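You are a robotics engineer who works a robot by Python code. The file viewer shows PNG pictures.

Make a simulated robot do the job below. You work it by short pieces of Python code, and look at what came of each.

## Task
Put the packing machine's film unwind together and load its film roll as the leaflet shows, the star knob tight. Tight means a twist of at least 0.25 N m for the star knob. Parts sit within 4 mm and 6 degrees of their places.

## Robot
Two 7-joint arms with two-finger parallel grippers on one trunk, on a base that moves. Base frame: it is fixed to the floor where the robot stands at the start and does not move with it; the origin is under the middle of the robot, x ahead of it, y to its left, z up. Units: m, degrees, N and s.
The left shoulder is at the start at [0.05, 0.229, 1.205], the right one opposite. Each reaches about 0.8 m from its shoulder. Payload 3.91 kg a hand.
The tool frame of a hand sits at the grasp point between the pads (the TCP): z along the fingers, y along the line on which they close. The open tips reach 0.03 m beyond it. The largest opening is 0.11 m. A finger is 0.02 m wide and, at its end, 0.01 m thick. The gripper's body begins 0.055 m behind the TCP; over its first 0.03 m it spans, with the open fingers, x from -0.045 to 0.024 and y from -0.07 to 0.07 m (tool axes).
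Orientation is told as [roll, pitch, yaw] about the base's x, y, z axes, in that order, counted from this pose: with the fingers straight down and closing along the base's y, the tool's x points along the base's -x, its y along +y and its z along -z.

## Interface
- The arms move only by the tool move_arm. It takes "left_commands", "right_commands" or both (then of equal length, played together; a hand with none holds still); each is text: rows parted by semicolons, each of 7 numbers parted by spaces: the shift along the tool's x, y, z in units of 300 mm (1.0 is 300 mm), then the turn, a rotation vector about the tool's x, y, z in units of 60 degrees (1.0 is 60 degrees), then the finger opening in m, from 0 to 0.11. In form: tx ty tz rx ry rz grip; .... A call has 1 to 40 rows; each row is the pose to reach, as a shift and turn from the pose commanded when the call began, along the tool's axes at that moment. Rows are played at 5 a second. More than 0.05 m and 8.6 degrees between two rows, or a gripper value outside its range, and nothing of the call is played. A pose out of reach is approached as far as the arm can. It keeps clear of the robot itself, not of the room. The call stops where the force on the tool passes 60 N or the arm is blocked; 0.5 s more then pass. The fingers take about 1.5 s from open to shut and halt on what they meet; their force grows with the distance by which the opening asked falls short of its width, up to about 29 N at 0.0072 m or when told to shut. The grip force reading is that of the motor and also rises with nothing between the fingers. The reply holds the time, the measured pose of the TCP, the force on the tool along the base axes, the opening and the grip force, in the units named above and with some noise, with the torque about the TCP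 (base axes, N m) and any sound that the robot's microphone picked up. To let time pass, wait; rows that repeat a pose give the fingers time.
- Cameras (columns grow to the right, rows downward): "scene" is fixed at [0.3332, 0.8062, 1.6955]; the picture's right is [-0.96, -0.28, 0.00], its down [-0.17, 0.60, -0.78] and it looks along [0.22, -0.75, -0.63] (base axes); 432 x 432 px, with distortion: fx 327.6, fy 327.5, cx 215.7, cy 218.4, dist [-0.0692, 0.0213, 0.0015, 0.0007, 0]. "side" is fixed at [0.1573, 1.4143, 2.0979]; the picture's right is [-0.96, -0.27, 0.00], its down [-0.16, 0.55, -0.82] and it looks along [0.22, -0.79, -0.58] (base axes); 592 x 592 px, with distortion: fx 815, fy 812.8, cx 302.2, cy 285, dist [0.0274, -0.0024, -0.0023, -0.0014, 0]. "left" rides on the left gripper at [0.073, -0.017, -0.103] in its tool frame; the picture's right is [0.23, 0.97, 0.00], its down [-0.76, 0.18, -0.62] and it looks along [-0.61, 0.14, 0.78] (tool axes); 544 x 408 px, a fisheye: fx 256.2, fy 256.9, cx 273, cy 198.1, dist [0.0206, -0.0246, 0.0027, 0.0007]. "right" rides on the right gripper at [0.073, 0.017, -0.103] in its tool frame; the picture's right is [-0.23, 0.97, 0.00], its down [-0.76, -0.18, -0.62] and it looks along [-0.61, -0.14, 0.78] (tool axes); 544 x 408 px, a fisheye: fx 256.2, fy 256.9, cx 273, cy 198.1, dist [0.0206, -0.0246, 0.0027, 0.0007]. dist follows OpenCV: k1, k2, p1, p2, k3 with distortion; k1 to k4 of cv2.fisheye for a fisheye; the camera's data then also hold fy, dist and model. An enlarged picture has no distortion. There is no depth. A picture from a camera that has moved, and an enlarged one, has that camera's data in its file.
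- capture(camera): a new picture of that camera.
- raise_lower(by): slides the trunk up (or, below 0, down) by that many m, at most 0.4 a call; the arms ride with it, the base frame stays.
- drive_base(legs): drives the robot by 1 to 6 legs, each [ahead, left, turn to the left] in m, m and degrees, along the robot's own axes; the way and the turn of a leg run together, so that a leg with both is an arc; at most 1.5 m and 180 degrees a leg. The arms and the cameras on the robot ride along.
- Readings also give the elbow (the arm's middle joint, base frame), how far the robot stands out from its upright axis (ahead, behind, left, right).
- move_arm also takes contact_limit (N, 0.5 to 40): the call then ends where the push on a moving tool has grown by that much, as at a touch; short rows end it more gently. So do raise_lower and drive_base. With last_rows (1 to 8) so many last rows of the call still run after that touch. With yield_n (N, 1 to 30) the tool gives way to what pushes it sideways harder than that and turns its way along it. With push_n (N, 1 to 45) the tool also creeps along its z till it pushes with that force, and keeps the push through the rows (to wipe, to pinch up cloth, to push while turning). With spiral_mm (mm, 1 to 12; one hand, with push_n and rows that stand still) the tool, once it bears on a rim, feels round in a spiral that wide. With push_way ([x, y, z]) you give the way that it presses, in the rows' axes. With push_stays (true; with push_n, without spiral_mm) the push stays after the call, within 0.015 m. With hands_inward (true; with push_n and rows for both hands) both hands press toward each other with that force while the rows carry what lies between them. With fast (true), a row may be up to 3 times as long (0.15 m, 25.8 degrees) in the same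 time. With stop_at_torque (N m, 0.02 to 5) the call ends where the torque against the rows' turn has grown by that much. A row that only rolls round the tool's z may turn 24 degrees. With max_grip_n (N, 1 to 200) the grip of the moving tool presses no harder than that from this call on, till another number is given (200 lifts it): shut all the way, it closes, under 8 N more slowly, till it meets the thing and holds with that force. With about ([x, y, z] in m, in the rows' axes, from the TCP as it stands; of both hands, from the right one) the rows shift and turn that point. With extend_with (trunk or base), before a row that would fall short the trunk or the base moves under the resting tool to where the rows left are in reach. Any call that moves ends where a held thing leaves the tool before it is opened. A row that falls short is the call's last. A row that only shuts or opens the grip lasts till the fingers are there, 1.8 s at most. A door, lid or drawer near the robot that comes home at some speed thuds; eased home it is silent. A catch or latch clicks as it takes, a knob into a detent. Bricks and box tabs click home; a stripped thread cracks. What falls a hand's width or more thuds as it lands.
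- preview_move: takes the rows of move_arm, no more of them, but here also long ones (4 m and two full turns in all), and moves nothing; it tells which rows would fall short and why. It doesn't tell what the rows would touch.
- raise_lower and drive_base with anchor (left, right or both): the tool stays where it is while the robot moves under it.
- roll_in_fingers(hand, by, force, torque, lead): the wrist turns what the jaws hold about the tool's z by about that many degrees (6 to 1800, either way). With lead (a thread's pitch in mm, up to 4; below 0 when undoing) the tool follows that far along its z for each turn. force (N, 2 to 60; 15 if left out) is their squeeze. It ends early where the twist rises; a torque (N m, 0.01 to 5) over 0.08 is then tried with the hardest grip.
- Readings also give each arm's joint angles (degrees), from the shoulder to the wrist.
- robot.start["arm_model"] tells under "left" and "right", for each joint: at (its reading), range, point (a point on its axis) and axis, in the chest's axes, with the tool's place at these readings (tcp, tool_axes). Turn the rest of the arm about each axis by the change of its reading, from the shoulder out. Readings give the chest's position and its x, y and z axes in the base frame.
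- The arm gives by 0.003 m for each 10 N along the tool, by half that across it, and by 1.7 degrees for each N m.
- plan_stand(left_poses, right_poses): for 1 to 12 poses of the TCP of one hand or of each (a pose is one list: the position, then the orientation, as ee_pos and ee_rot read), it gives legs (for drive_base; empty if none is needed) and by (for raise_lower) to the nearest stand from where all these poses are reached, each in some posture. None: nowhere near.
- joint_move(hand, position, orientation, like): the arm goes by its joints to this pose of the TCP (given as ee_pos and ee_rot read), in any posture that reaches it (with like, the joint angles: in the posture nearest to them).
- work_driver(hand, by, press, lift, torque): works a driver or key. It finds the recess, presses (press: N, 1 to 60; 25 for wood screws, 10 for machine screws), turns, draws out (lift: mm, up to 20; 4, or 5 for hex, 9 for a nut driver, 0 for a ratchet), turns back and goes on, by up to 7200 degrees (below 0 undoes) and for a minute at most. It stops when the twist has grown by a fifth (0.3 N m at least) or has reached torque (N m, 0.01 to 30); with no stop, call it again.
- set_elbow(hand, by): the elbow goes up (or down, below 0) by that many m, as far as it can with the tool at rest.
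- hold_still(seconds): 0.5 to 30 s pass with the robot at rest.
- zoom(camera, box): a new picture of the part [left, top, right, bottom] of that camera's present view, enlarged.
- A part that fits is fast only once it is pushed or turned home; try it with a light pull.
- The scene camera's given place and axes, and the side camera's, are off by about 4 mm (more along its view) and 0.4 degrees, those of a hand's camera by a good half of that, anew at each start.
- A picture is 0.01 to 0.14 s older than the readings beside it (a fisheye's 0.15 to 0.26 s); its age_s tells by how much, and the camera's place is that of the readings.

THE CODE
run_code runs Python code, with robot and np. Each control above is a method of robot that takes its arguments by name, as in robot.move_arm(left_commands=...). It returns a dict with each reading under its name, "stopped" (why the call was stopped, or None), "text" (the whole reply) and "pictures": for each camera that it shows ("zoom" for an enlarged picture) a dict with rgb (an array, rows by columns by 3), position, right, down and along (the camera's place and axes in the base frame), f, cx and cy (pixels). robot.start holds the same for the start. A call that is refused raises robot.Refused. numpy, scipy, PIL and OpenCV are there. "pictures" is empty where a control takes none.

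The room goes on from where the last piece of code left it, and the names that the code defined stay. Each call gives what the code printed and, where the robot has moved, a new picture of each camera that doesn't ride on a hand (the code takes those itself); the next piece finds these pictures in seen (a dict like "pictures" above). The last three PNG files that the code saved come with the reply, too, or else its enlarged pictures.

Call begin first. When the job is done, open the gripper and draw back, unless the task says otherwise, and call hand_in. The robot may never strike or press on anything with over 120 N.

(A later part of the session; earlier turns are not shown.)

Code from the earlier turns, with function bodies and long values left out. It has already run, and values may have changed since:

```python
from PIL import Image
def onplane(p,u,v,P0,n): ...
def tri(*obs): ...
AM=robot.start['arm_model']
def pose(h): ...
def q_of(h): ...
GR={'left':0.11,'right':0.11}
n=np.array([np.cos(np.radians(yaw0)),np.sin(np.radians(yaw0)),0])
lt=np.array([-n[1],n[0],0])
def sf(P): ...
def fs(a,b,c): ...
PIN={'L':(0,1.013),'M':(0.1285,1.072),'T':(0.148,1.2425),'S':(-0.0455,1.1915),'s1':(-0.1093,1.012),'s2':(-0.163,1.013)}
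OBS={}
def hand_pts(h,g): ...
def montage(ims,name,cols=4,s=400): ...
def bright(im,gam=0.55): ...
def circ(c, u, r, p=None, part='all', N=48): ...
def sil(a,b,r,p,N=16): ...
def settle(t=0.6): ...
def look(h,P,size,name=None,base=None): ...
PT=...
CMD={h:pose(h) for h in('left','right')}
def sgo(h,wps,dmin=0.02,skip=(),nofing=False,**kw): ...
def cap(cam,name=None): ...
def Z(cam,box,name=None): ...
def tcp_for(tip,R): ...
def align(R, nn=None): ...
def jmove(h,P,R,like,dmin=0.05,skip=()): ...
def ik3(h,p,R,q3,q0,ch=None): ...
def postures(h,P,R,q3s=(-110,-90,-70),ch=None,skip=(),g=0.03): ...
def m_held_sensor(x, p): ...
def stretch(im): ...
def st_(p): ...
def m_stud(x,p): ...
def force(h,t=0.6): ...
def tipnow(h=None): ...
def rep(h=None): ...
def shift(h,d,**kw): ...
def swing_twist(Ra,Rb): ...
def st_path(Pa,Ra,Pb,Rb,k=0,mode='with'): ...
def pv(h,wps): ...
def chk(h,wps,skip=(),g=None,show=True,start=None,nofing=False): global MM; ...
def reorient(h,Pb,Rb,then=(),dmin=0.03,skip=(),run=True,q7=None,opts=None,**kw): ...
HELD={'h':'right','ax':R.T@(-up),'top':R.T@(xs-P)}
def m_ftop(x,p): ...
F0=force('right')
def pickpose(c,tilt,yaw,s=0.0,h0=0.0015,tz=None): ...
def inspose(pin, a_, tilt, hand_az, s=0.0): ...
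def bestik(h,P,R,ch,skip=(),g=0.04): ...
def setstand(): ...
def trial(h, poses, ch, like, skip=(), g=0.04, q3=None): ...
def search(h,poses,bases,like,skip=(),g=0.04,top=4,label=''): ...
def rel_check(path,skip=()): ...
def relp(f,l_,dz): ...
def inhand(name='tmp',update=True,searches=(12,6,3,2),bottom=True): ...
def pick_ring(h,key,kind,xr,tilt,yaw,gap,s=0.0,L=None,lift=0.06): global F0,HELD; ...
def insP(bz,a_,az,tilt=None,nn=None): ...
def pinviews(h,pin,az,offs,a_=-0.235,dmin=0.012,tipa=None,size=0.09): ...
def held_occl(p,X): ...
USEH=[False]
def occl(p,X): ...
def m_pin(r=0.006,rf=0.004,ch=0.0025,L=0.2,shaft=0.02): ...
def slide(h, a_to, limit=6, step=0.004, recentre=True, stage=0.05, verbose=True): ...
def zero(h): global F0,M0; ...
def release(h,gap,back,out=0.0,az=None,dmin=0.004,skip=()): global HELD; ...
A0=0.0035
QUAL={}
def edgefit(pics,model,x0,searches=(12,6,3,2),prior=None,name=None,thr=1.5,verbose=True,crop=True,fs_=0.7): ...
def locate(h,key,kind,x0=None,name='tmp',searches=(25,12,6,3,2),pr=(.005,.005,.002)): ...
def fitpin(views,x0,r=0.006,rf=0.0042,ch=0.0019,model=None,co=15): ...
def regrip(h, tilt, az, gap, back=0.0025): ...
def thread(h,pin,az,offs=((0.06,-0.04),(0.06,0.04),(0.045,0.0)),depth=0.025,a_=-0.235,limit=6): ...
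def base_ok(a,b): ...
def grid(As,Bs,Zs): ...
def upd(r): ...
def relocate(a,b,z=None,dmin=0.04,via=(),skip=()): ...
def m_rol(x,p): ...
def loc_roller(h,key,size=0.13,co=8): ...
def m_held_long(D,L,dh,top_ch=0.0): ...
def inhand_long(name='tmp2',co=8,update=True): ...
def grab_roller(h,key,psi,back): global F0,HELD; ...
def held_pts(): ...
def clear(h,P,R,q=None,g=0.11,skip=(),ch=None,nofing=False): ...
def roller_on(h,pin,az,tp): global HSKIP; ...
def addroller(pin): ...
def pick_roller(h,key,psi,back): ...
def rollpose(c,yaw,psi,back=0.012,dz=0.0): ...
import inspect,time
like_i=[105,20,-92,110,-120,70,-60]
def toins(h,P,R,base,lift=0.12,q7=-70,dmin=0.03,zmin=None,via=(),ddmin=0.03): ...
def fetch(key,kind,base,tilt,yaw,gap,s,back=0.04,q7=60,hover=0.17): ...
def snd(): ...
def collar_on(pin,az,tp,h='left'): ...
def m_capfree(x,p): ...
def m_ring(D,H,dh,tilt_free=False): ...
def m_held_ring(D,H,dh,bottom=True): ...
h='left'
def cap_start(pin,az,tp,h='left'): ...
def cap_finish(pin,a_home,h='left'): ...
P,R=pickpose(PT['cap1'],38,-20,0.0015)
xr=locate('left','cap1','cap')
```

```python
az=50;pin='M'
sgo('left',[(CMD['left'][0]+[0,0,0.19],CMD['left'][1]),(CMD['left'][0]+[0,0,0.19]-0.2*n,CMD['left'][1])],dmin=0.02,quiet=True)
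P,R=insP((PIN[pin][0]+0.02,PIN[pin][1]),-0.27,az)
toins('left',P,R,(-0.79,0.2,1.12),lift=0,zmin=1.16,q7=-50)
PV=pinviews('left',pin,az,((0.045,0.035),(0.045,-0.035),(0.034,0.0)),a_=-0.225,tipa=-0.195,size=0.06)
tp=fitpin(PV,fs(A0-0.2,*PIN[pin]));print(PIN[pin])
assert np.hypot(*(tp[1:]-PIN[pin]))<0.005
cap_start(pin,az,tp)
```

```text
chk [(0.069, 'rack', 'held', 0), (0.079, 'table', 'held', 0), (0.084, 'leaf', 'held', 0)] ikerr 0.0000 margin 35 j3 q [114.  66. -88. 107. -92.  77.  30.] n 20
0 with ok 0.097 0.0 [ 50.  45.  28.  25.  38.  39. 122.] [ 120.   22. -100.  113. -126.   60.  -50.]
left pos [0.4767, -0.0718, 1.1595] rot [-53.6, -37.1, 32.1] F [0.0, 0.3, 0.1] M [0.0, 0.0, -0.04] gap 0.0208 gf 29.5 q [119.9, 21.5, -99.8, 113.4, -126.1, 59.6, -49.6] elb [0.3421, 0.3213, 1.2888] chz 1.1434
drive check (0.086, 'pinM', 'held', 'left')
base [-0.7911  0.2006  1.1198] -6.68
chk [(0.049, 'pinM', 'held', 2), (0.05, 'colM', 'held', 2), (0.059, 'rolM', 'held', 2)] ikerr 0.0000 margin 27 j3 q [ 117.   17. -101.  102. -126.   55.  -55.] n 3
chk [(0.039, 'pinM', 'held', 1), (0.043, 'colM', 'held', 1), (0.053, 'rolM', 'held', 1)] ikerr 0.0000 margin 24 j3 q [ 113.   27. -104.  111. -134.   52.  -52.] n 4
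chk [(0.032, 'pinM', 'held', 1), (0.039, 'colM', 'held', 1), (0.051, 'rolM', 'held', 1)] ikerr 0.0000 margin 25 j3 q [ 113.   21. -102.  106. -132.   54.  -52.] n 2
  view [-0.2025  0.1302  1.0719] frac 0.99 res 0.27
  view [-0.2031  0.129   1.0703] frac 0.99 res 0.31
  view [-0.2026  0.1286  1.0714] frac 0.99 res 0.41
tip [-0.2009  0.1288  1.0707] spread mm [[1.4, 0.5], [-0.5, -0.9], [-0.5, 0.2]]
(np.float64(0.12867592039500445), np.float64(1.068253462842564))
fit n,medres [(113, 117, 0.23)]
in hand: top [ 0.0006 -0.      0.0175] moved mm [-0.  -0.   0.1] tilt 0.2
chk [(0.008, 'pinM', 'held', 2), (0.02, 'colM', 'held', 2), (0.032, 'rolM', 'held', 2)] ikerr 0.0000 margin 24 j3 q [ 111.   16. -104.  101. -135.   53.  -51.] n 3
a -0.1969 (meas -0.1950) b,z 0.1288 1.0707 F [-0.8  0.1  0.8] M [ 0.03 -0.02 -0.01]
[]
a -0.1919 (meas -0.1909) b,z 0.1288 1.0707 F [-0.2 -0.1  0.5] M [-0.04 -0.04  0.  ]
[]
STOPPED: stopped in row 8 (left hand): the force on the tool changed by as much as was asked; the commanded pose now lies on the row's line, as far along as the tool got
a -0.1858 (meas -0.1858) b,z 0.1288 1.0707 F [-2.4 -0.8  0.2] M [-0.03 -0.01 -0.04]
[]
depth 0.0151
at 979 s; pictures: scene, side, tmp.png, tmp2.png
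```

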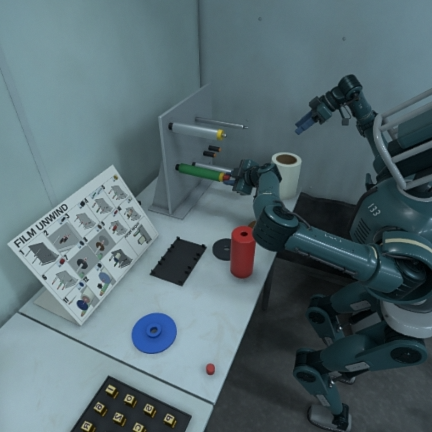

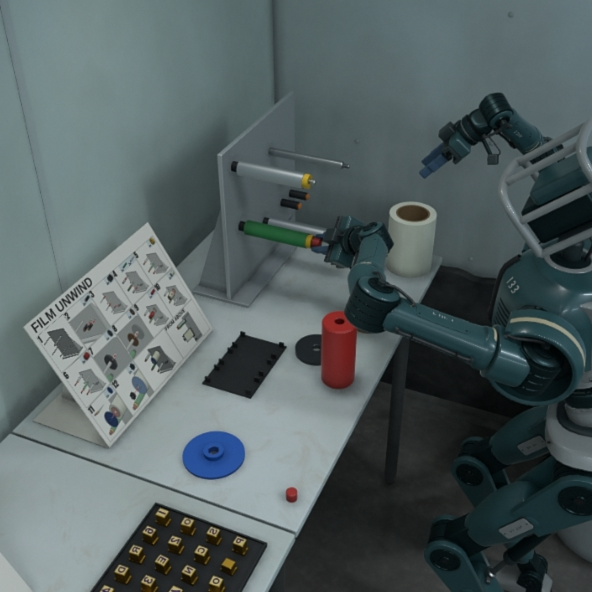

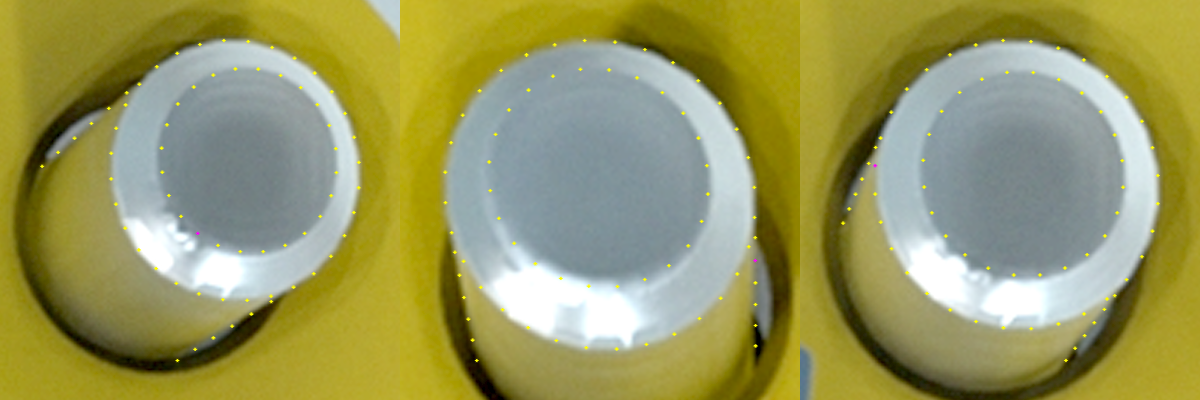

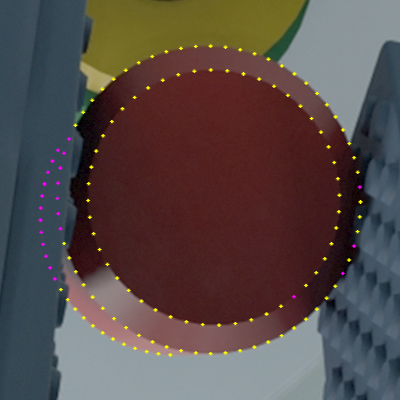

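```python
def cap_press(h='left'):
    a0=tipnow(h)[1][0];heard=False
    for i in range(7):
        shift(h,0.001*n,step=0.001);s1=snd();settle();s1+=snd();m,c=tipnow(h);f=force(h)-F0
        print('cmd %.4f meas %.4f'%(c[0],m[0]),f.round(1),s1);heard|=bool(s1)
        if (heard and f[0]<-9) or f[0]<-14: break
    return a0,heard
a0,heard=cap_press()
if heard: cap_finish(pin,a0-0.0012)
```

```text
cmd -0.1848 meas -0.1857 [-4.3 -0.6 -0.5] []
cmd -0.1838 meas -0.1859 [-5.6  0.   0.6] []
cmd -0.1828 meas -0.1859 [-7.8 -0.1 -0.1] []
  >> heard: snap
cmd -0.1818 meas -0.1859 [-10.5   2.   -0.9] ['heard: snap']
pull: cmd -0.1890 meas -0.1877 [ 3.  -2.8  2. ]
chk [(0.018, 'pinM', 'finger', 0), (0.02, 'colM', 'finger', 0), (0.031, 'rolM', 'finger', 0)] ikerr 0.0000 margin 25 j3 q [ 112.   17. -102.  115. -137.   63.  -43.] n 5
left pos [0.4594, -0.1278, 1.0774] rot [-53.8, -37.1, 32.0] F [-0.1, -0.2, 0.5] M [0.02, -0.02, -0.02] gap 0.0448 gf 0.0 q [111.8, 17.3, -101.8, 115.2, -137.8, 63.2, -42.3] elb [0.3547, 0.2584, 1.2278] chz 1.1191
at 992 s; pictures: scene, side, b.png
```

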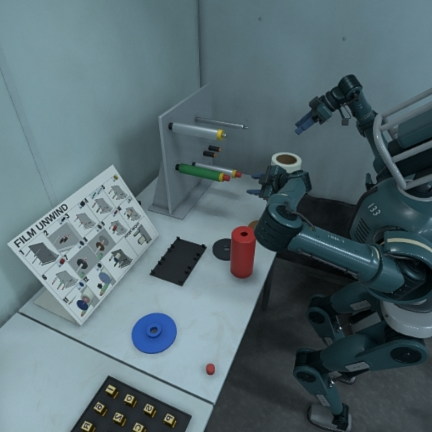

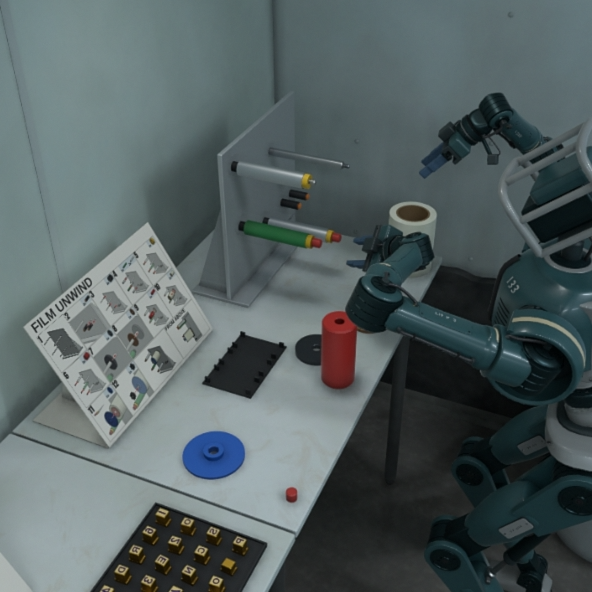

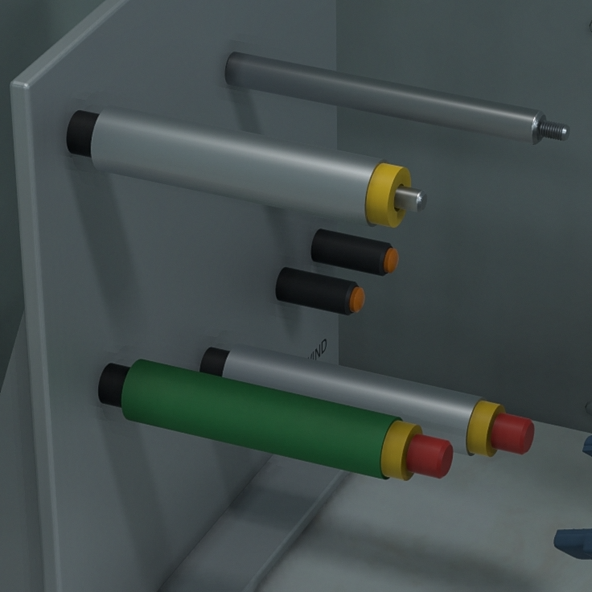

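```python
sgo('left',(CMD['left'][0]-0.0*n+[0,0,0.08],CMD['left'][1]),quiet=True)
P,R=inspose('T',-0.27,35,45);GR['left']=0.019
sgo('left',(P,R),quiet=True)
P,R=inspose('T',-0.215,35,45);sgo('left',(P,R),dmin=0.008,quiet=True,al=0)
settle();z=look('left',fs(-0.2,*PIN['T']),0.06,'a')
x=None
```

```text
chk [(0.074, 'capM', 'finger', 0), (0.083, 'pinM', 'finger', 0), (0.094, 'colM', 'finger', 0)] ikerr 0.0000 margin 28 j3 q [ 120.   18.  -95.  110. -123.   63.  -52.] n 4
chk [(0.073, 'pinT', 'finger', 4), (0.085, 'colT', 'finger', 4), (0.097, 'rolT', 'finger', 4)] ikerr 0.0000 margin 34 j3 q [ 125.   21.  -89.  105. -115.   63.  -58.] n 5
chk [(0.019, 'pinT', 'finger', 2), (0.03, 'colT', 'finger', 2), (0.042, 'rolT', 'finger', 2)] ikerr 0.0000 margin 37 j3 q [ 122.   19.  -91.   94. -115.   57.  -65.] n 3
at 996 s; pictures: scene, side, a.png
```

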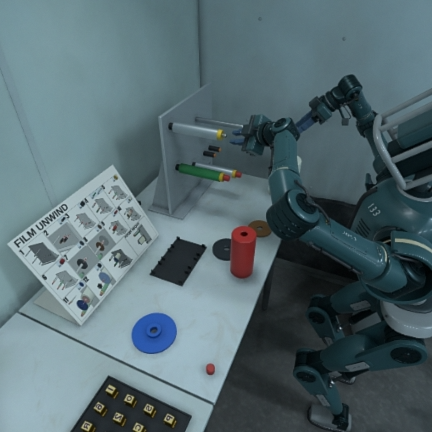

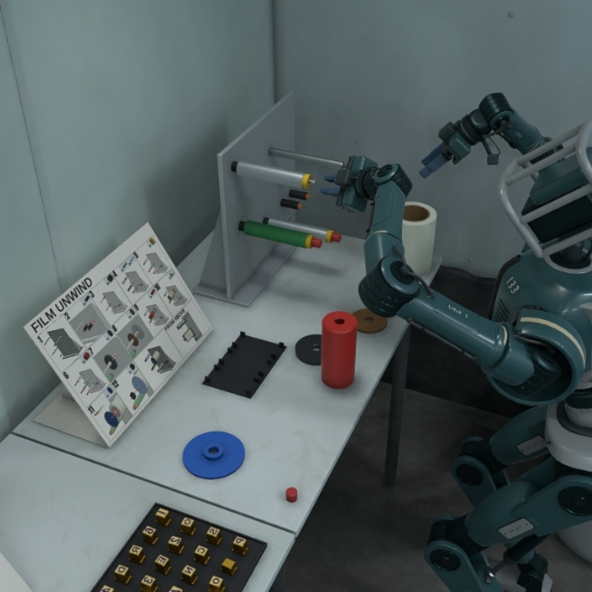

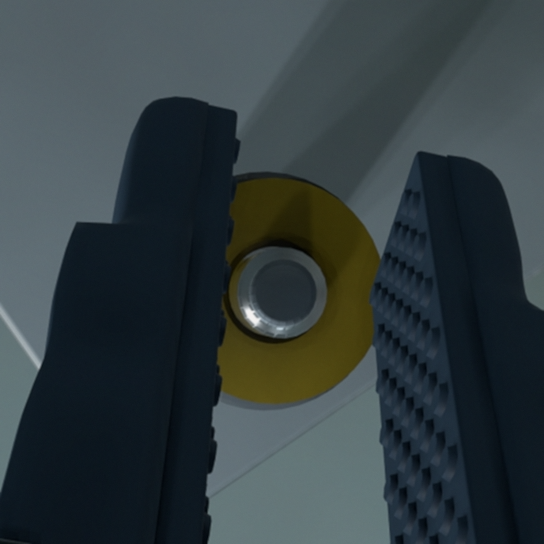

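```python
zero(h);shift(h,0.036*n,step=0.002,contact_limit=4)
for i in range(7):
    shift(h,0.001*n,step=0.001);settle();f=force(h)-F0
    P,R=pose(h);print('corner a %.4f'%sf(P+R@[-0.01,0,0.03])[0],f.round(1))
    if f[0]<-13: break
shift(h,-0.01*n,step=0.004);shift(h,-0.09*n,step=0.02)
```

```text
STOPPED: stopped in row 16 (left hand): the force on the tool changed by as much as was asked; the commanded pose now lies on the row's line, as far along as the tool go
corner a -0.1864 [-1.7 -0.7 -0.2]
corner a -0.1863 [-4.6  0.1 -1.1]
corner a -0.1860 [-6.5  0.  -1.3]
corner a -0.1859 [-7.8  0.1 -0.9]
corner a -0.1858 [-9.   1.2 -1.1]
corner a -0.1858 [-10.6   1.2  -1.2]
corner a -0.1857 [-12.3   1.3  -1.2]
at 1016 s; pictures: scene, side
```

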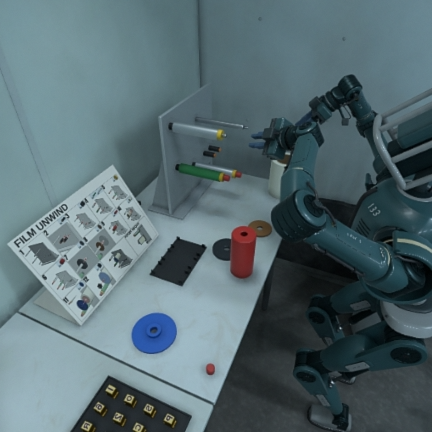

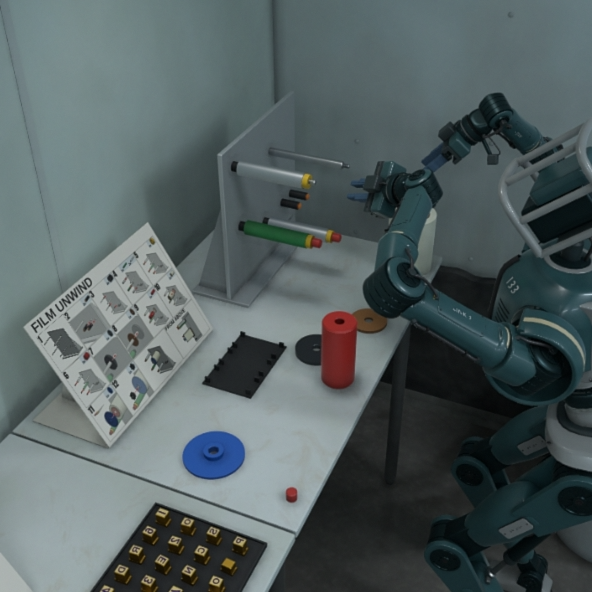

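```python
xr=fetch('cap3','cap',(-0.96,0.32,1.17),35,-7,0.04,0.002,q7=40,back=0.02)
pick_ring('left','cap3','cap',xr,35,-7,0.04,s=0.002);print(HELD)
```

```text
chk [(0.092, 'pinT', 'finger', 0), (0.104, 'colT', 'finger', 0), (0.116, 'rolT', 'finger', 0)] ikerr 0.0000 margin 31 j4 q [ 126.   28.  -87.  113. -114.   66.  -57.] n 2
drive check (0.104, 'pinT', 'finger', 'left')
base [-0.9658  0.3212  1.1682] -6.77
0 with ok 0.035 0.0 [ 44.  53.  31.  26.  51.  47. 120.] [  89.   65.  -97.   95. -112.   52.   38.]
left pos [0.4454, 0.4437, 0.9615] rot [-0.1, 35.0, 172.6] F [-0.2, -0.3, -0.2] M [-0.01, -0.04, -0.01] gap 0.0399 gf 0.2 q [86.6, 65.6, -95.3, 94.6, -112.5, 52.1, 37.0] elb [0.0834, 0.6136, 1.1631] chz 1.1715
fit n,medres [(136, 136, 0.16)]
[0.4572 0.4403 0.8797] {'frac': np.float64(1.0), 'res': 0.16026430374318287}
chk [(0.108, 'blue', 'finger', 2), (0.247, 'mand', 'body', 0), (0.255, 'rack', 'finger', 1)] ikerr 0.0000 margin 31 j3 q [  82.   64.  -97.   93. -117.   47.   40.] n 3
fit n,medres [(135, 136, 0.23)]
ring [0.4565 0.4413 0.8791]
STOPPED: stopped in row 5 (left hand): the force on the tool changed by as much as was asked; the commanded pose now lies on the row's line, as far along as the tool got
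corner height at touch 0.0010 True
F [ 0.  -0.   0.2]
left pos [0.4469, 0.4416, 0.9108] rot [-0.3, 34.9, 173.1] F [-1.0, -0.5, -0.4] M [0.03, 0.01, 0.01] gap 0.0206 gf 29.0 q [80.6, 63.5, -96.3, 91.8, -117.4, 46.5, 40.5] elb [0.0889, 0.6071, 1.1418] chz 1.1715
fit n,medres [(110, 113, 0.21)]
in hand: top [ 0.0004 -0.0001  0.0169] moved mm [-0.3 -0.1 -1.3] tilt 0.3
left pos [0.4465, 0.4435, 0.9701] rot [-0.1, 34.8, 173.2] F [0.1, 0.2, -0.6] M [-0.01, 0.01, 0.0] gap 0.0206 gf 29.0 q [85.8, 65.5, -92.6, 94.5, -112.3, 54.2, 36.6] elb [0.0846, 0.6161, 1.1591] chz 1.1715
fit n,medres [(107, 113, 0.33)]
in hand: top [ 0.0003 -0.0001  0.0171] moved mm [-0.1  0.   0.2] tilt 0.2
{'h': 'left', 'kind': 'cap', 'ax': array([-0.5736, -0.    ,  0.8192]), 'top': array([ 0.0003, -0.0001,  0.0171]), 'L': 0.018, 'tip': array([-0.01  , -0.0001,  0.0319])}
at 1036 s; pictures: scene, side, tmp.png, tmp2.png
```

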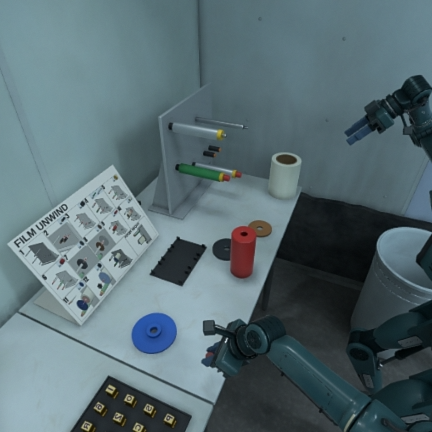

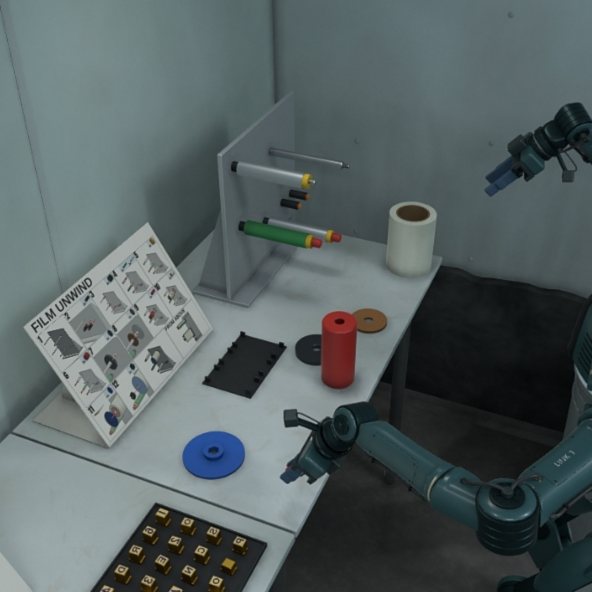

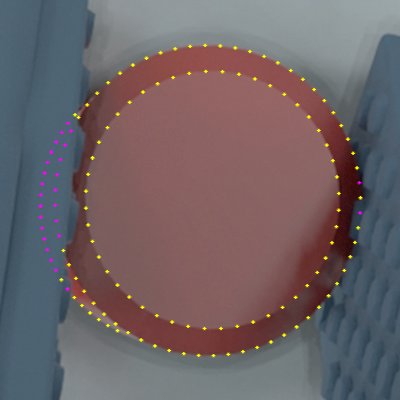

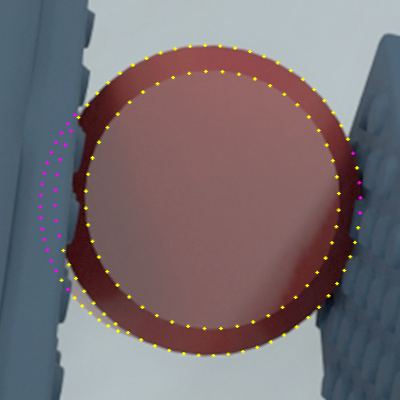

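```python
az=45;pin='T'
P,R=insP(PIN[pin],-0.28,az)
toins('left',P,R,(-0.81,0.2,1.17),lift=0.14,q7=-50)
PV=pinviews('left',pin,az,((0.045,0.035),(0.045,-0.035),(0.034,0.0)),a_=-0.225,tipa=-0.195,size=0.06)
tp=fitpin(PV,fs(A0-0.2,*PIN[pin]));print(PIN[pin])
assert np.hypot(*(tp[1:]-PIN[pin]))<0.005
cap_start(pin,az,tp)
```

```text
chk [(0.08, 'table', 'held', 0), (0.132, 'blue', 'held', 0), (0.248, 'mand', 'body', 0)] ikerr 0.0000 margin 36 j3 q [ 100.   64.  -86.   93. -102.   72.   30.] n 7
0 with ok 0.149 0.0 [ 52.  45.  37.  29.  39.  43. 120.] [ 118.   22.  -91.  110. -125.   63.  -52.]
left pos [0.3199, 0.0306, 1.2483] rot [-60.1, -35.5, 38.0] F [-0.5, 0.8, -0.5] M [-0.03, 0.02, -0.01] gap 0.0206 gf 28.9 q [117.5, 22.3, -90.6, 109.6, -125.2, 63.6, -53.2] elb [0.1741, 0.4275, 1.3128] chz 1.1765
drive check (0.081, 'pinT', 'held', 'left')
base [-0.8094  0.201   1.1758] -6.94
chk [(0.048, 'pinT', 'held', 2), (0.05, 'colT', 'held', 3), (0.059, 'rolT', 'held', 3)] ikerr 0.0000 margin 38 j3 q [ 119.   20.  -88.   93. -116.   59.  -68.] n 4
chk [(0.039, 'pinT', 'held', 1), (0.043, 'colT', 'held', 1), (0.053, 'rolT', 'held', 1)] ikerr 0.0000 margin 37 j3 q [ 115.   30.  -91.  104. -122.   56.  -66.] n 4
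chk [(0.032, 'pinT', 'held', 1), (0.039, 'colT', 'held', 1), (0.051, 'rolT', 'held', 1)] ikerr 0.0000 margin 38 j3 q [ 116.   24.  -90.   99. -120.   58.  -65.] n 2
  view [-0.2025  0.1488  1.2402] frac 1.00 res 0.30
  view [-0.2     0.1498  1.2403] frac 0.99 res 0.27
  view [-0.2013  0.1487  1.2417] frac 0.99 res 0.40
tip [-0.1997  0.1489  1.2405] spread mm [[-0.1, -1.4], [0.8, -0.2], [-0.3, 0.8]]
(np.float64(0.148325907774005), np.float64(1.2412125082140708))
fit n,medres [(107, 114, 0.21)]
in hand: top [ 0.0003 -0.      0.0171] moved mm [-0.  0.  0.] tilt 0.0
chk [(0.007, 'pinT', 'held', 2), (0.019, 'colT', 'held', 2), (0.031, 'rolT', 'held', 2)] ikerr 0.0000 margin 36 j3 q [ 114.   20.  -92.   95. -124.   55.  -63.] n 3
a -0.1957 (meas -0.1956) b,z 0.1489 1.2405 F [-0.  -0.5  0.3] M [-0.03  0.02 -0.01]
[]
a -0.1907 (meas -0.1906) b,z 0.1489 1.2405 F [-0.3  0.1  0.3] M [-0.02  0.02  0.02]
[]
STOPPED: stopped in row 8 (left hand): the force on the tool changed by as much as was asked; the commanded pose now lies on the row's line, as far along as the tool got
a -0.1861 (meas -0.1862) b,z 0.1489 1.2405 F [-2.8 -0.  -0.2] M [-0.01  0.03 -0.01]
[]
depth 0.0136
at 1061 s; pictures: scene, side, tmp.png, tmp2.png
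```

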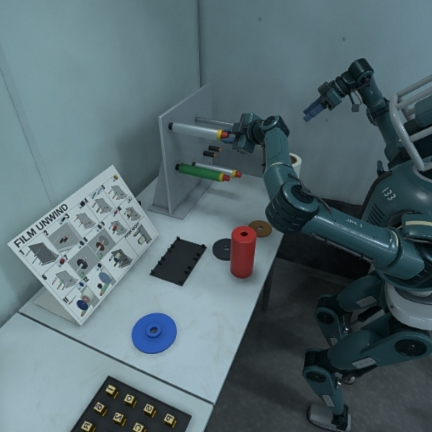

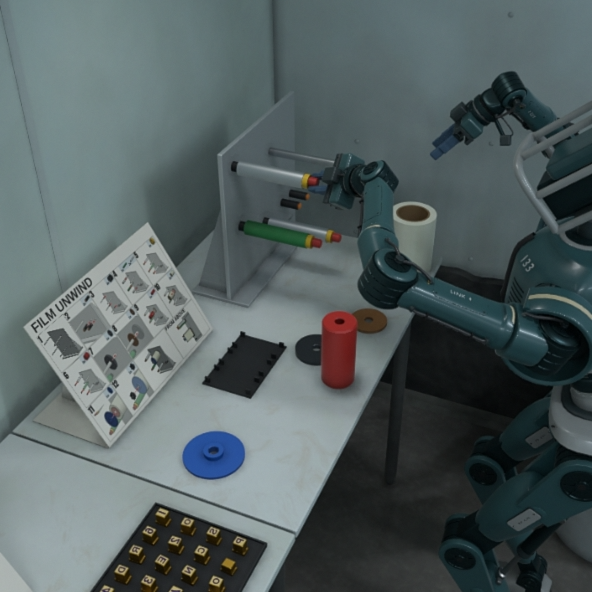

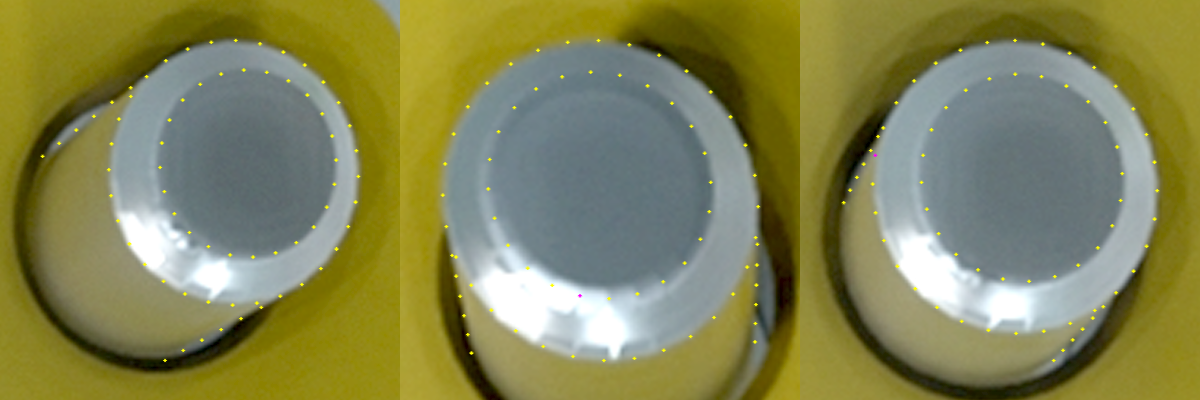

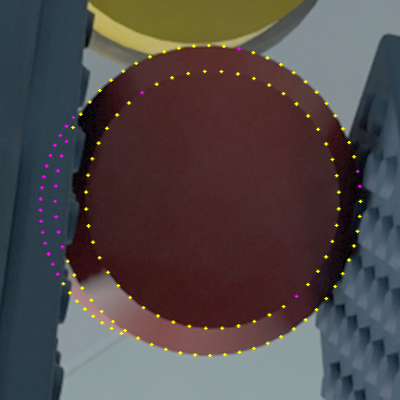

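```python
a0,heard=cap_press()
if heard: cap_finish(pin,a0-0.0012)
```

```text
cmd -0.1851 meas -0.1862 [-2.3 -0.1 -0.3] []
cmd -0.1841 meas -0.1861 [-4.6  0.6 -1. ] []
cmd -0.1831 meas -0.1860 [-6.   0.6  0.2] []
cmd -0.1821 meas -0.1860 [-7.9  0.6 -1.9] []
  >> heard: snap
cmd -0.1811 meas -0.1860 [-11.4   2.3  -2.3] ['heard: snap']
pull: cmd -0.1893 meas -0.1874 [ 2.3 -1.7  0.2]
chk [(0.018, 'pinT', 'finger', 0), (0.021, 'colT', 'finger', 0), (0.032, 'rolT', 'finger', 0)] ikerr 0.0000 margin 35 j4 q [ 116.   22.  -90.  109. -126.   64.  -54.] n 5
left pos [0.4613, -0.1081, 1.2485] rot [-60.1, -35.4, 38.0] F [-0.5, 0.8, 0.0] M [0.01, 0.0, 0.0] gap 0.0454 gf 0.0 q [116.0, 22.6, -89.2, 109.5, -125.9, 64.3, -54.2] elb [0.3197, 0.2919, 1.3032] chz 1.1765
at 1074 s; pictures: scene, side, b.png
```

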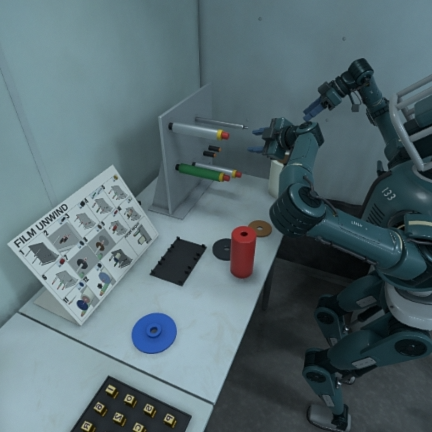

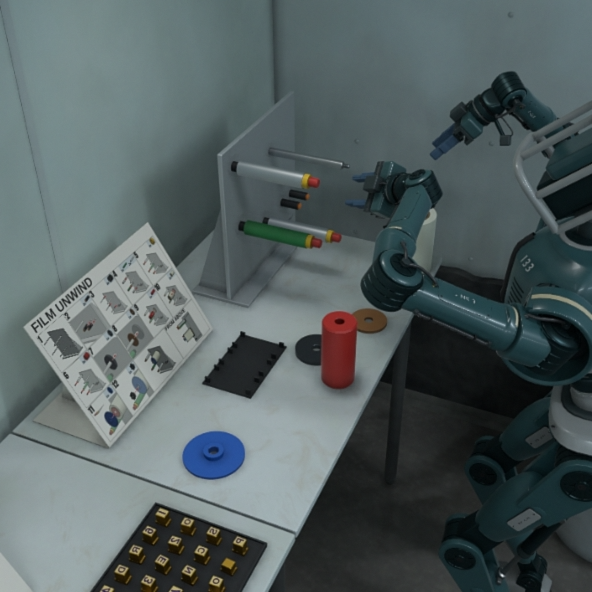

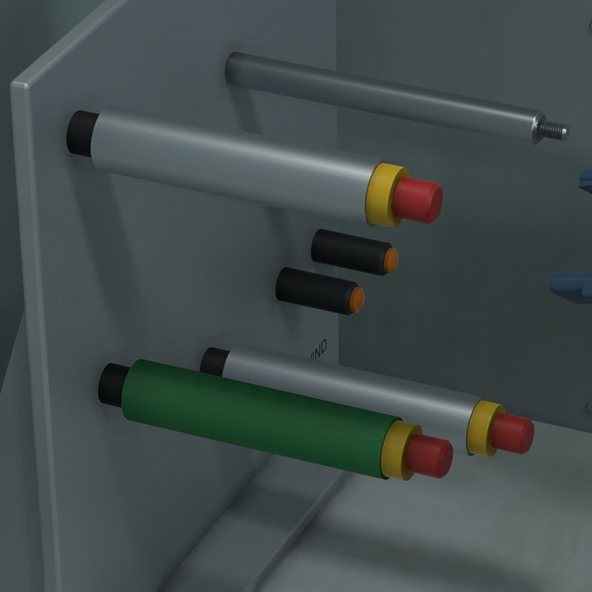

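```python
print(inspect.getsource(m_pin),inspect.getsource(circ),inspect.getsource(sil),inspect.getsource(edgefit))
print(PIN['S'],OBS['pinS'])
for az_ in [45,70]:
  P,R=inspose('S',-0.26,35,az_);print(sf(P));chk('left',(P+0.06*lt,R))
```

```text
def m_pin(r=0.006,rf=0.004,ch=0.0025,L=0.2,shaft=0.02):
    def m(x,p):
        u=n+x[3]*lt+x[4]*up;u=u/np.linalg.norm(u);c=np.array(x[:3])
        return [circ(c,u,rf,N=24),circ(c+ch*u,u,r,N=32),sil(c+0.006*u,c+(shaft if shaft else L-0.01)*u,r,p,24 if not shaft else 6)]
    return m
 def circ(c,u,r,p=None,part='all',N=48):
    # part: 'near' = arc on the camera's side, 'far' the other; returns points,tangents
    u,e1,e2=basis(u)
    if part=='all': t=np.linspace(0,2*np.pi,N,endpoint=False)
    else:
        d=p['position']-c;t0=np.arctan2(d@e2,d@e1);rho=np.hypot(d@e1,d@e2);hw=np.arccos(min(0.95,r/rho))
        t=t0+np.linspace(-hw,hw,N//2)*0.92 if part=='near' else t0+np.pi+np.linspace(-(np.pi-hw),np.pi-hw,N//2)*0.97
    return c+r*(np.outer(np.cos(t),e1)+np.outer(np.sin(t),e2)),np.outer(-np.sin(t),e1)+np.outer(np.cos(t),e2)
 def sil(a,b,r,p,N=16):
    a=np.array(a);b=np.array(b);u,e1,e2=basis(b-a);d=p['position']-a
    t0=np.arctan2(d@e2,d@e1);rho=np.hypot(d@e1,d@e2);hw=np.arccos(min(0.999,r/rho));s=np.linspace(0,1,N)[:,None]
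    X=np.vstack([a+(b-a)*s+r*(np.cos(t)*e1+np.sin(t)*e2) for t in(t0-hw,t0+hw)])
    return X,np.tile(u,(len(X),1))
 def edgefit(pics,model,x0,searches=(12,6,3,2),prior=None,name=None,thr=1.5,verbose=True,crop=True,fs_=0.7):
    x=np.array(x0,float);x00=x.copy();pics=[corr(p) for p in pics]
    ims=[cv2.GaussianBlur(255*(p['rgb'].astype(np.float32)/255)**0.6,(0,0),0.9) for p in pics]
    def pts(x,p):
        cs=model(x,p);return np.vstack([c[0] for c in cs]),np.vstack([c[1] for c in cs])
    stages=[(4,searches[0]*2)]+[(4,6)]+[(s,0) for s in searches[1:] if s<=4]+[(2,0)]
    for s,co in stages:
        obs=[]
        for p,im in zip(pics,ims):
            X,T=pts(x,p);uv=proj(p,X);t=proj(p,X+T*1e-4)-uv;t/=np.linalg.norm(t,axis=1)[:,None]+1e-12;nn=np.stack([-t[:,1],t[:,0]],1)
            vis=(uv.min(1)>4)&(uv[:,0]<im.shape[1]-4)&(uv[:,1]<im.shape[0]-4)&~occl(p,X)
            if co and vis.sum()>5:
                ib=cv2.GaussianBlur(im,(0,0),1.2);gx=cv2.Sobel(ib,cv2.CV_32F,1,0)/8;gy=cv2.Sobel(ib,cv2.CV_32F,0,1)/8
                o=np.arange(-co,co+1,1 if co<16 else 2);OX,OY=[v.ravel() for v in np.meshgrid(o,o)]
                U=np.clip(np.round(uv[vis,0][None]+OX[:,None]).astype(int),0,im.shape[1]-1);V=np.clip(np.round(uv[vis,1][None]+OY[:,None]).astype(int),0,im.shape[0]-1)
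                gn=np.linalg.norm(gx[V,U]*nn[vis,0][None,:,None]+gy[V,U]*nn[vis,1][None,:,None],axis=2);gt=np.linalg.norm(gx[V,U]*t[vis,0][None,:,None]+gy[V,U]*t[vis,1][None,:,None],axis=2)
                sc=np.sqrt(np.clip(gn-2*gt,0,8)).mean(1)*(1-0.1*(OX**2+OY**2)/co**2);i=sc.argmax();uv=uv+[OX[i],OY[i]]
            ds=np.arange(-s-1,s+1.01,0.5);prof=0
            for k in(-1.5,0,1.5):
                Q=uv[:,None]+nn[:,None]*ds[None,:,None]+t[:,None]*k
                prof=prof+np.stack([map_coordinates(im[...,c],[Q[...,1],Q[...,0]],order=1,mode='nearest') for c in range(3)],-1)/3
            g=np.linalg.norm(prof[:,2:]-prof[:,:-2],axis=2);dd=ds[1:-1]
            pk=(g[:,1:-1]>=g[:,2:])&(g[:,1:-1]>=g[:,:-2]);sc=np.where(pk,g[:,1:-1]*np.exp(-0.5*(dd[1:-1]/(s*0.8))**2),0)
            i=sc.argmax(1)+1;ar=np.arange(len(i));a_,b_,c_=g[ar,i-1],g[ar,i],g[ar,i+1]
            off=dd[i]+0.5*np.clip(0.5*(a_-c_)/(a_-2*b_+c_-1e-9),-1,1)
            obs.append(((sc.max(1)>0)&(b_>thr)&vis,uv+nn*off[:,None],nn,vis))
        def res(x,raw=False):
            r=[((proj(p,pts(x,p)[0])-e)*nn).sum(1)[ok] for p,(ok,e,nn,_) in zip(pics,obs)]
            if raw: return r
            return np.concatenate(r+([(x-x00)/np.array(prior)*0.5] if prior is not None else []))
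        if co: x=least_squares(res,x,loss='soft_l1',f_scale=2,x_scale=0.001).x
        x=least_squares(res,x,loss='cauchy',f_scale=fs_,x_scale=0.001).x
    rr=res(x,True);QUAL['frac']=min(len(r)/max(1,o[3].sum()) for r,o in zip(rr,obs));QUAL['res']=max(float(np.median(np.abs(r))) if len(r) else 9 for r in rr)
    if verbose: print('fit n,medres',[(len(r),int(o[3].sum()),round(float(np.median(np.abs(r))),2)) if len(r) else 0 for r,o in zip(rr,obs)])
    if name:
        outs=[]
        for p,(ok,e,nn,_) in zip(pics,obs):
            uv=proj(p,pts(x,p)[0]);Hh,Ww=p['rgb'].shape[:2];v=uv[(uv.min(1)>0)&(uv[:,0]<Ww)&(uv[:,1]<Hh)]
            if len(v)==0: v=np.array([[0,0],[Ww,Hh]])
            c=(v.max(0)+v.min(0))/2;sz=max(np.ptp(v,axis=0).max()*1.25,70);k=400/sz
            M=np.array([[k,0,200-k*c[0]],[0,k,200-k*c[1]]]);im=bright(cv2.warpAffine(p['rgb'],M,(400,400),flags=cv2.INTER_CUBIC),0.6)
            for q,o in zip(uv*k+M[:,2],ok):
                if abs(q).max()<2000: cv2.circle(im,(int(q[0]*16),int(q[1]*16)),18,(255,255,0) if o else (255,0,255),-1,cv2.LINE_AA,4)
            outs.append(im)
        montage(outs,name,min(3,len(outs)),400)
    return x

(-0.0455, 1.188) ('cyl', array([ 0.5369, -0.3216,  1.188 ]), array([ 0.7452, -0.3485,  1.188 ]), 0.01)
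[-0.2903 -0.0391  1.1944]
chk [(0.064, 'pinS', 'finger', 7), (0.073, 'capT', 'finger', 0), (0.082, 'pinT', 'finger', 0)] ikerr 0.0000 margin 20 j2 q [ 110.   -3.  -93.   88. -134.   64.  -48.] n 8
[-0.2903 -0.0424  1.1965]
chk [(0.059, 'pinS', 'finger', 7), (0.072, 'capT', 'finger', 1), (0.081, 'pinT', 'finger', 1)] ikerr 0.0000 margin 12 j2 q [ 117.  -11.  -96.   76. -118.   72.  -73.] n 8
at 1074 s; pictures: none, as the robot has not moved
```

```python
SV=[];GR['left']=0.08
for az_,db,dz,tl in [(45,0.09,0.0,35),(45,0.06,0.07,35),(50,0.02,0.03,35)]:
    P,R=inspose('S',-0.25,tl,az_);sgo('left',(P+db*lt+[0,0,dz],R),dmin=0.015,quiet=True,al=0);settle();b=cap('left')
    SV.append(look('left',fs(-0.198,*PIN['S']),0.05,base=b))
montage([bright(z['rgb'],0.6) for z in SV],'a',3,500)
```

```text
chk [(0.068, 'pinS', 'finger', 6), (0.074, 'capT', 'finger', 1), (0.083, 'pinT', 'finger', 1)] ikerr 0.0000 margin 26 j2 q [ 110.    3.  -94.   92. -135.   62.  -49.] n 7
chk [(0.071, 'pinS', 'finger', 0), (0.097, 'capT', 'body', 0), (0.105, 'colT', 'finger', 1)] ikerr 0.0000 margin 19 j2 q [ 116.   -4.  -89.   80. -125.   63.  -58.] n 4
chk [(0.061, 'pinS', 'finger', 2), (0.111, 'capT', 'finger', 0), (0.119, 'colT', 'finger', 0)] ikerr 0.0000 margin 11 j2 q [ 114.  -12.  -92.   72. -125.   63.  -60.] n 3
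at 1079 s; pictures: scene, side, a.png
```

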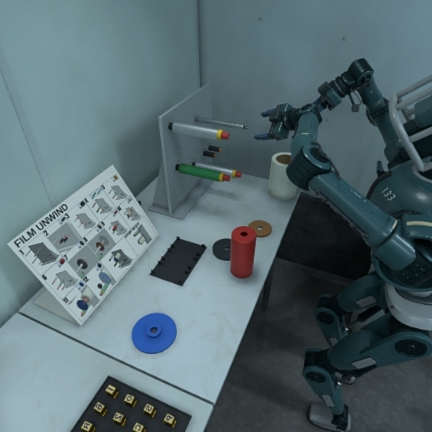

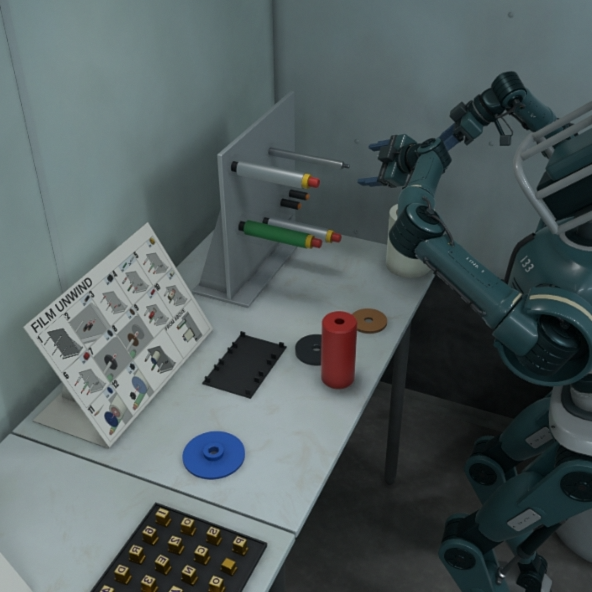

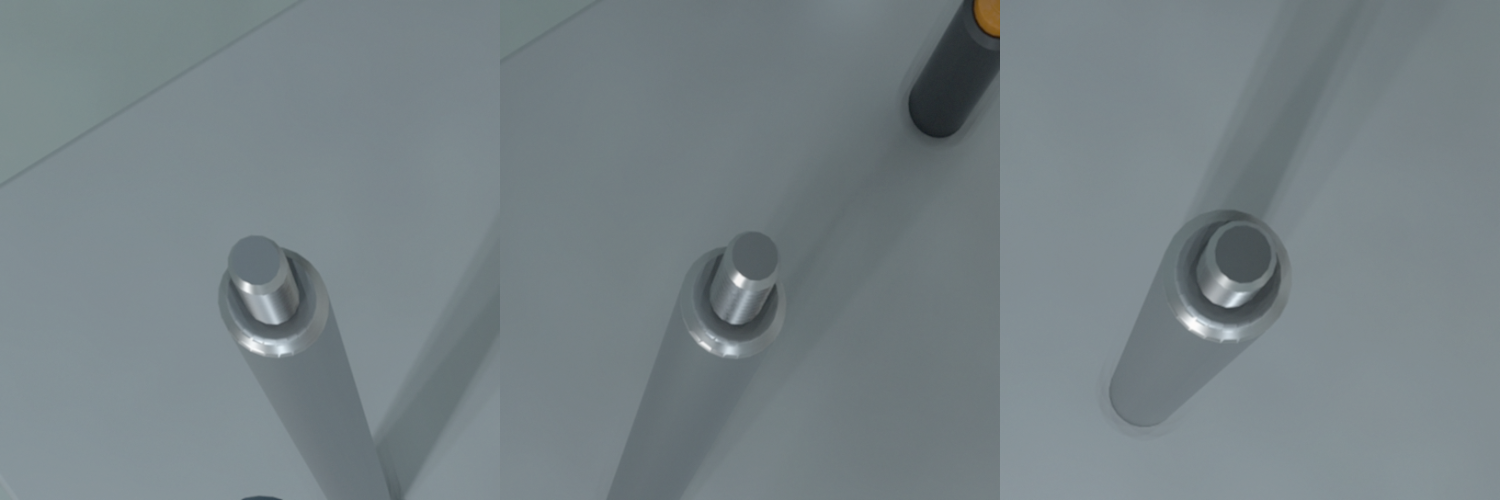

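```python
def m_spfree(x,p):
    c=np.array(x[:3]);Ls,rf,rs,rsh,r=x[3:8];u=n
    return [circ(c,u,rf,N=24),circ(c+Ls*u,u,rsh,p,'near',N=32),circ(c+(Ls+r-rsh)*u,u,r,p,'near',N=48),sil(c+0.003*u,c+0.012*u,rs,p,4),sil(c+(Ls+0.008)*u,c+(Ls+0.07)*u,r,p,10)]
pix=[(256*544/500,259*544/500),(255*544/500,256*544/500),(243*544/500,252*544/500)]
t0=tri(*[(z,*q) for z,q in zip(SV,pix)]);print(sf(t0[0]),t0[1:])
USEH[0]=True
x=edgefit([st_(z) for z in SV],m_spfree,[*t0[0],0.018,0.004,0.005,0.008,0.01],searches=(6,4,3,2),prior=[.002]*3+[.003,.0005,.0005,.001,.0005],name='tmp',thr=1.0);print(sf(x[:3]),x[3:],QUAL)
USEH[0]=False
```

```text
[-0.2103 -0.0455  1.1897] ([0.0002, 0.0015, 0.0013],)
fit n,medres [(92, 92, 0.42), (44, 92, 0.81), (80, 92, 0.71)]
[-0.2085 -0.0465  1.1897] [0.0158 0.004  0.0049 0.0079 0.0101] {'frac': np.float64(0.4782608695652174), 'res': 0.8118427622008654}
at 1079 s; pictures: tmp.png
```

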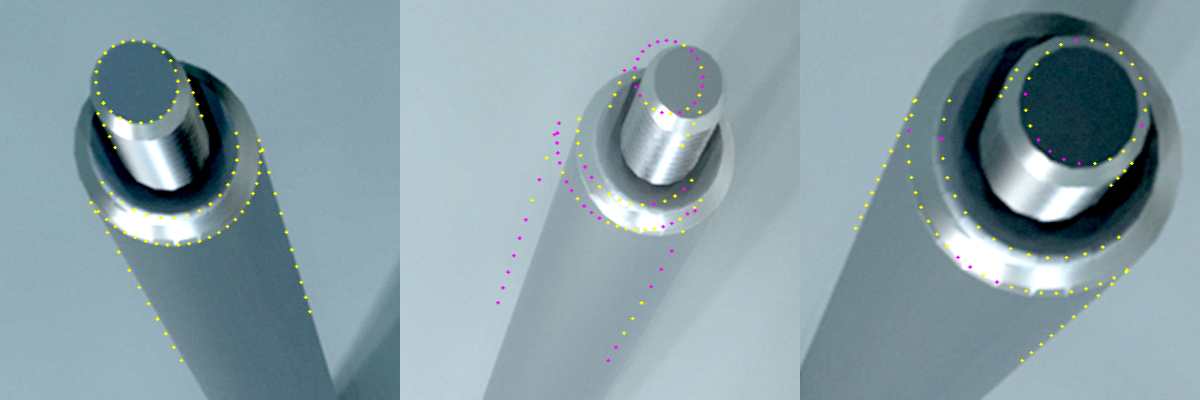

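```python
USEH[0]=True;outs=[]
for z,q in zip(SV,pix):
    c0=onplane(z,*q,fs(-0.209,0,0),n)
    x=edgefit([st_(z)],m_spfree,[*c0,0.016,0.004,0.005,0.008,0.01],searches=(6,4,3,2),prior=[.001]*3+[.003,.0005,.0005,.001,.0005],name='tmp',thr=1.0);print(sf(x[:3]),x[3:].round(5),QUAL);outs.append(np.array(Image.open('tmp.png')))
USEH[0]=False;montage(outs,'tmp',3,400)
```

```text
fit n,medres [(91, 92, 0.45)]
[-0.2089 -0.0463  1.1897] [0.0159 0.004  0.0048 0.0076 0.0099] {'frac': np.float64(0.9891304347826086), 'res': 0.44756391021408193}
fit n,medres [(91, 92, 0.42)]
[-0.209  -0.0447  1.1883] [0.016  0.0039 0.005  0.0078 0.0101] {'frac': np.float64(0.9891304347826086), 'res': 0.41865915576051393}
fit n,medres [(80, 92, 0.3)]
[-0.2089 -0.0465  1.1904] [0.014  0.0039 0.0049 0.0078 0.0101] {'frac': np.float64(0.8695652173913043), 'res': 0.3031060720794599}
at 1079 s; pictures: tmp.png
```

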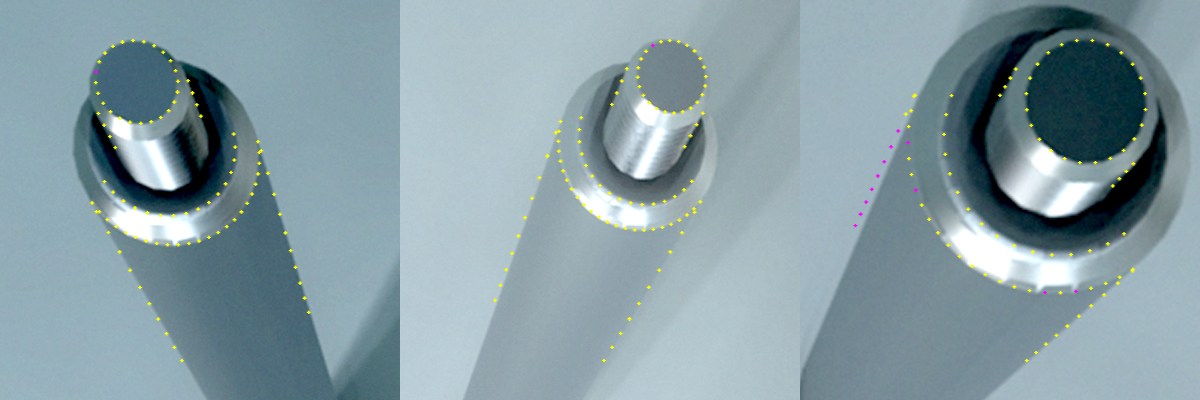

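```python
PIN['S']=(-0.046,1.1893);OBS['pinS']=('cyl',fs(-0.209,*PIN['S']),fs(A0,*PIN['S']),0.01)
def m_spin(x,p):
    c=np.array(x[:3]);u=n
    return [circ(c,u,0.0039,N=24),circ(c+0.016*u,u,0.0078,p,'near',N=32),circ(c+0.0182*u,u,0.01,p,'near',N=48),sil(c+0.003*u,c+0.012*u,0.0049,p,4),sil(c+0.024*u,c+0.05*u,0.01,p,6)]
sgo('left',(CMD['left'][0]-0.03*n+0.15*lt,CMD['left'][1]),quiet=True)
print(hand_pts('left',0.1).shape, q_of('right'))
mir=lambda q:[-q[0],-q[1],-q[2],q[3],-q[4],-q[5],-q[6]]
print(np.array(AM['left']['range']).T,np.array(AM['right']['range']).T)
for az_ in [45,70,90,110]:
    ps=[inspose('S',-0.25,50,az_),inspose('S',0.002,50,az_)]
    search('left',ps,grid([-0.72,-0.68,-0.64],[0.11,0.16],[1.1,1.19,1.27]),like_i,skip=('pinS','plate'),g=0.1,top=2,label='L az%d'%az_)
```

```text
chk [(0.064, 'pinS', 'finger', 0), (0.082, 'capT', 'finger', 5), (0.091, 'pinT', 'finger', 5)] ikerr 0.0000 margin 14 j2 q [ 116.   16.  -92.  106. -126.   67.  -54.] n 8
(287, 5) [ 110.2   71.6  -57.5  122.5  -84.7   98.5 -137.8]
[[ -66.  -23. -128.    2. -164. -115. -172.]
 [ 170.  147.  147.  144.  164.  115.  172.]] [[ -66.  -23. -128.    2. -164. -115. -172.]
 [ 170.  147.  147.  144.  164.  115.  172.]]
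L az45 (-0.64, 0.11, 1.27) ((-0.0, 'rolT', 'fore'), 'm 22 j4 q6 40', array([ 103.,    5.,  -92.,  122., -137.,   74.,  -34.]), array([  98.,    3.,  -95.,   71., -117.,   40.,  -78.]))
L az45 (-0.68, 0.11, 1.27) ((-0.001, 'colT', 'fore'), 'm 22 j2 q6 38', array([ 101.,    7.,  -92.,  116., -137.,   69.,  -41.]), array([  95.,   -1.,  -92.,   57., -110.,   38.,  -92.]))
L az70 (-0.64, 0.11, 1.27) ((0.034, 'capT', 'fore'), 'm 14 j2 q6 60', array([ 114.,   -5.,  -92.,  109., -113.,   81.,  -53.]), array([ 102.,   -9.,  -96.,   56., -109.,   60.,  -99.]))
L az70 (-0.68, 0.11, 1.27) ((0.035, 'capT', 'fore'), 'm 8 j2 q6 58', array([ 110.,   -3.,  -92.,  104., -116.,   80.,  -60.]), array([  99.,  -15.,  -91.,   39., -107.,   58., -112.]))
at 1081 s; pictures: scene, side
```

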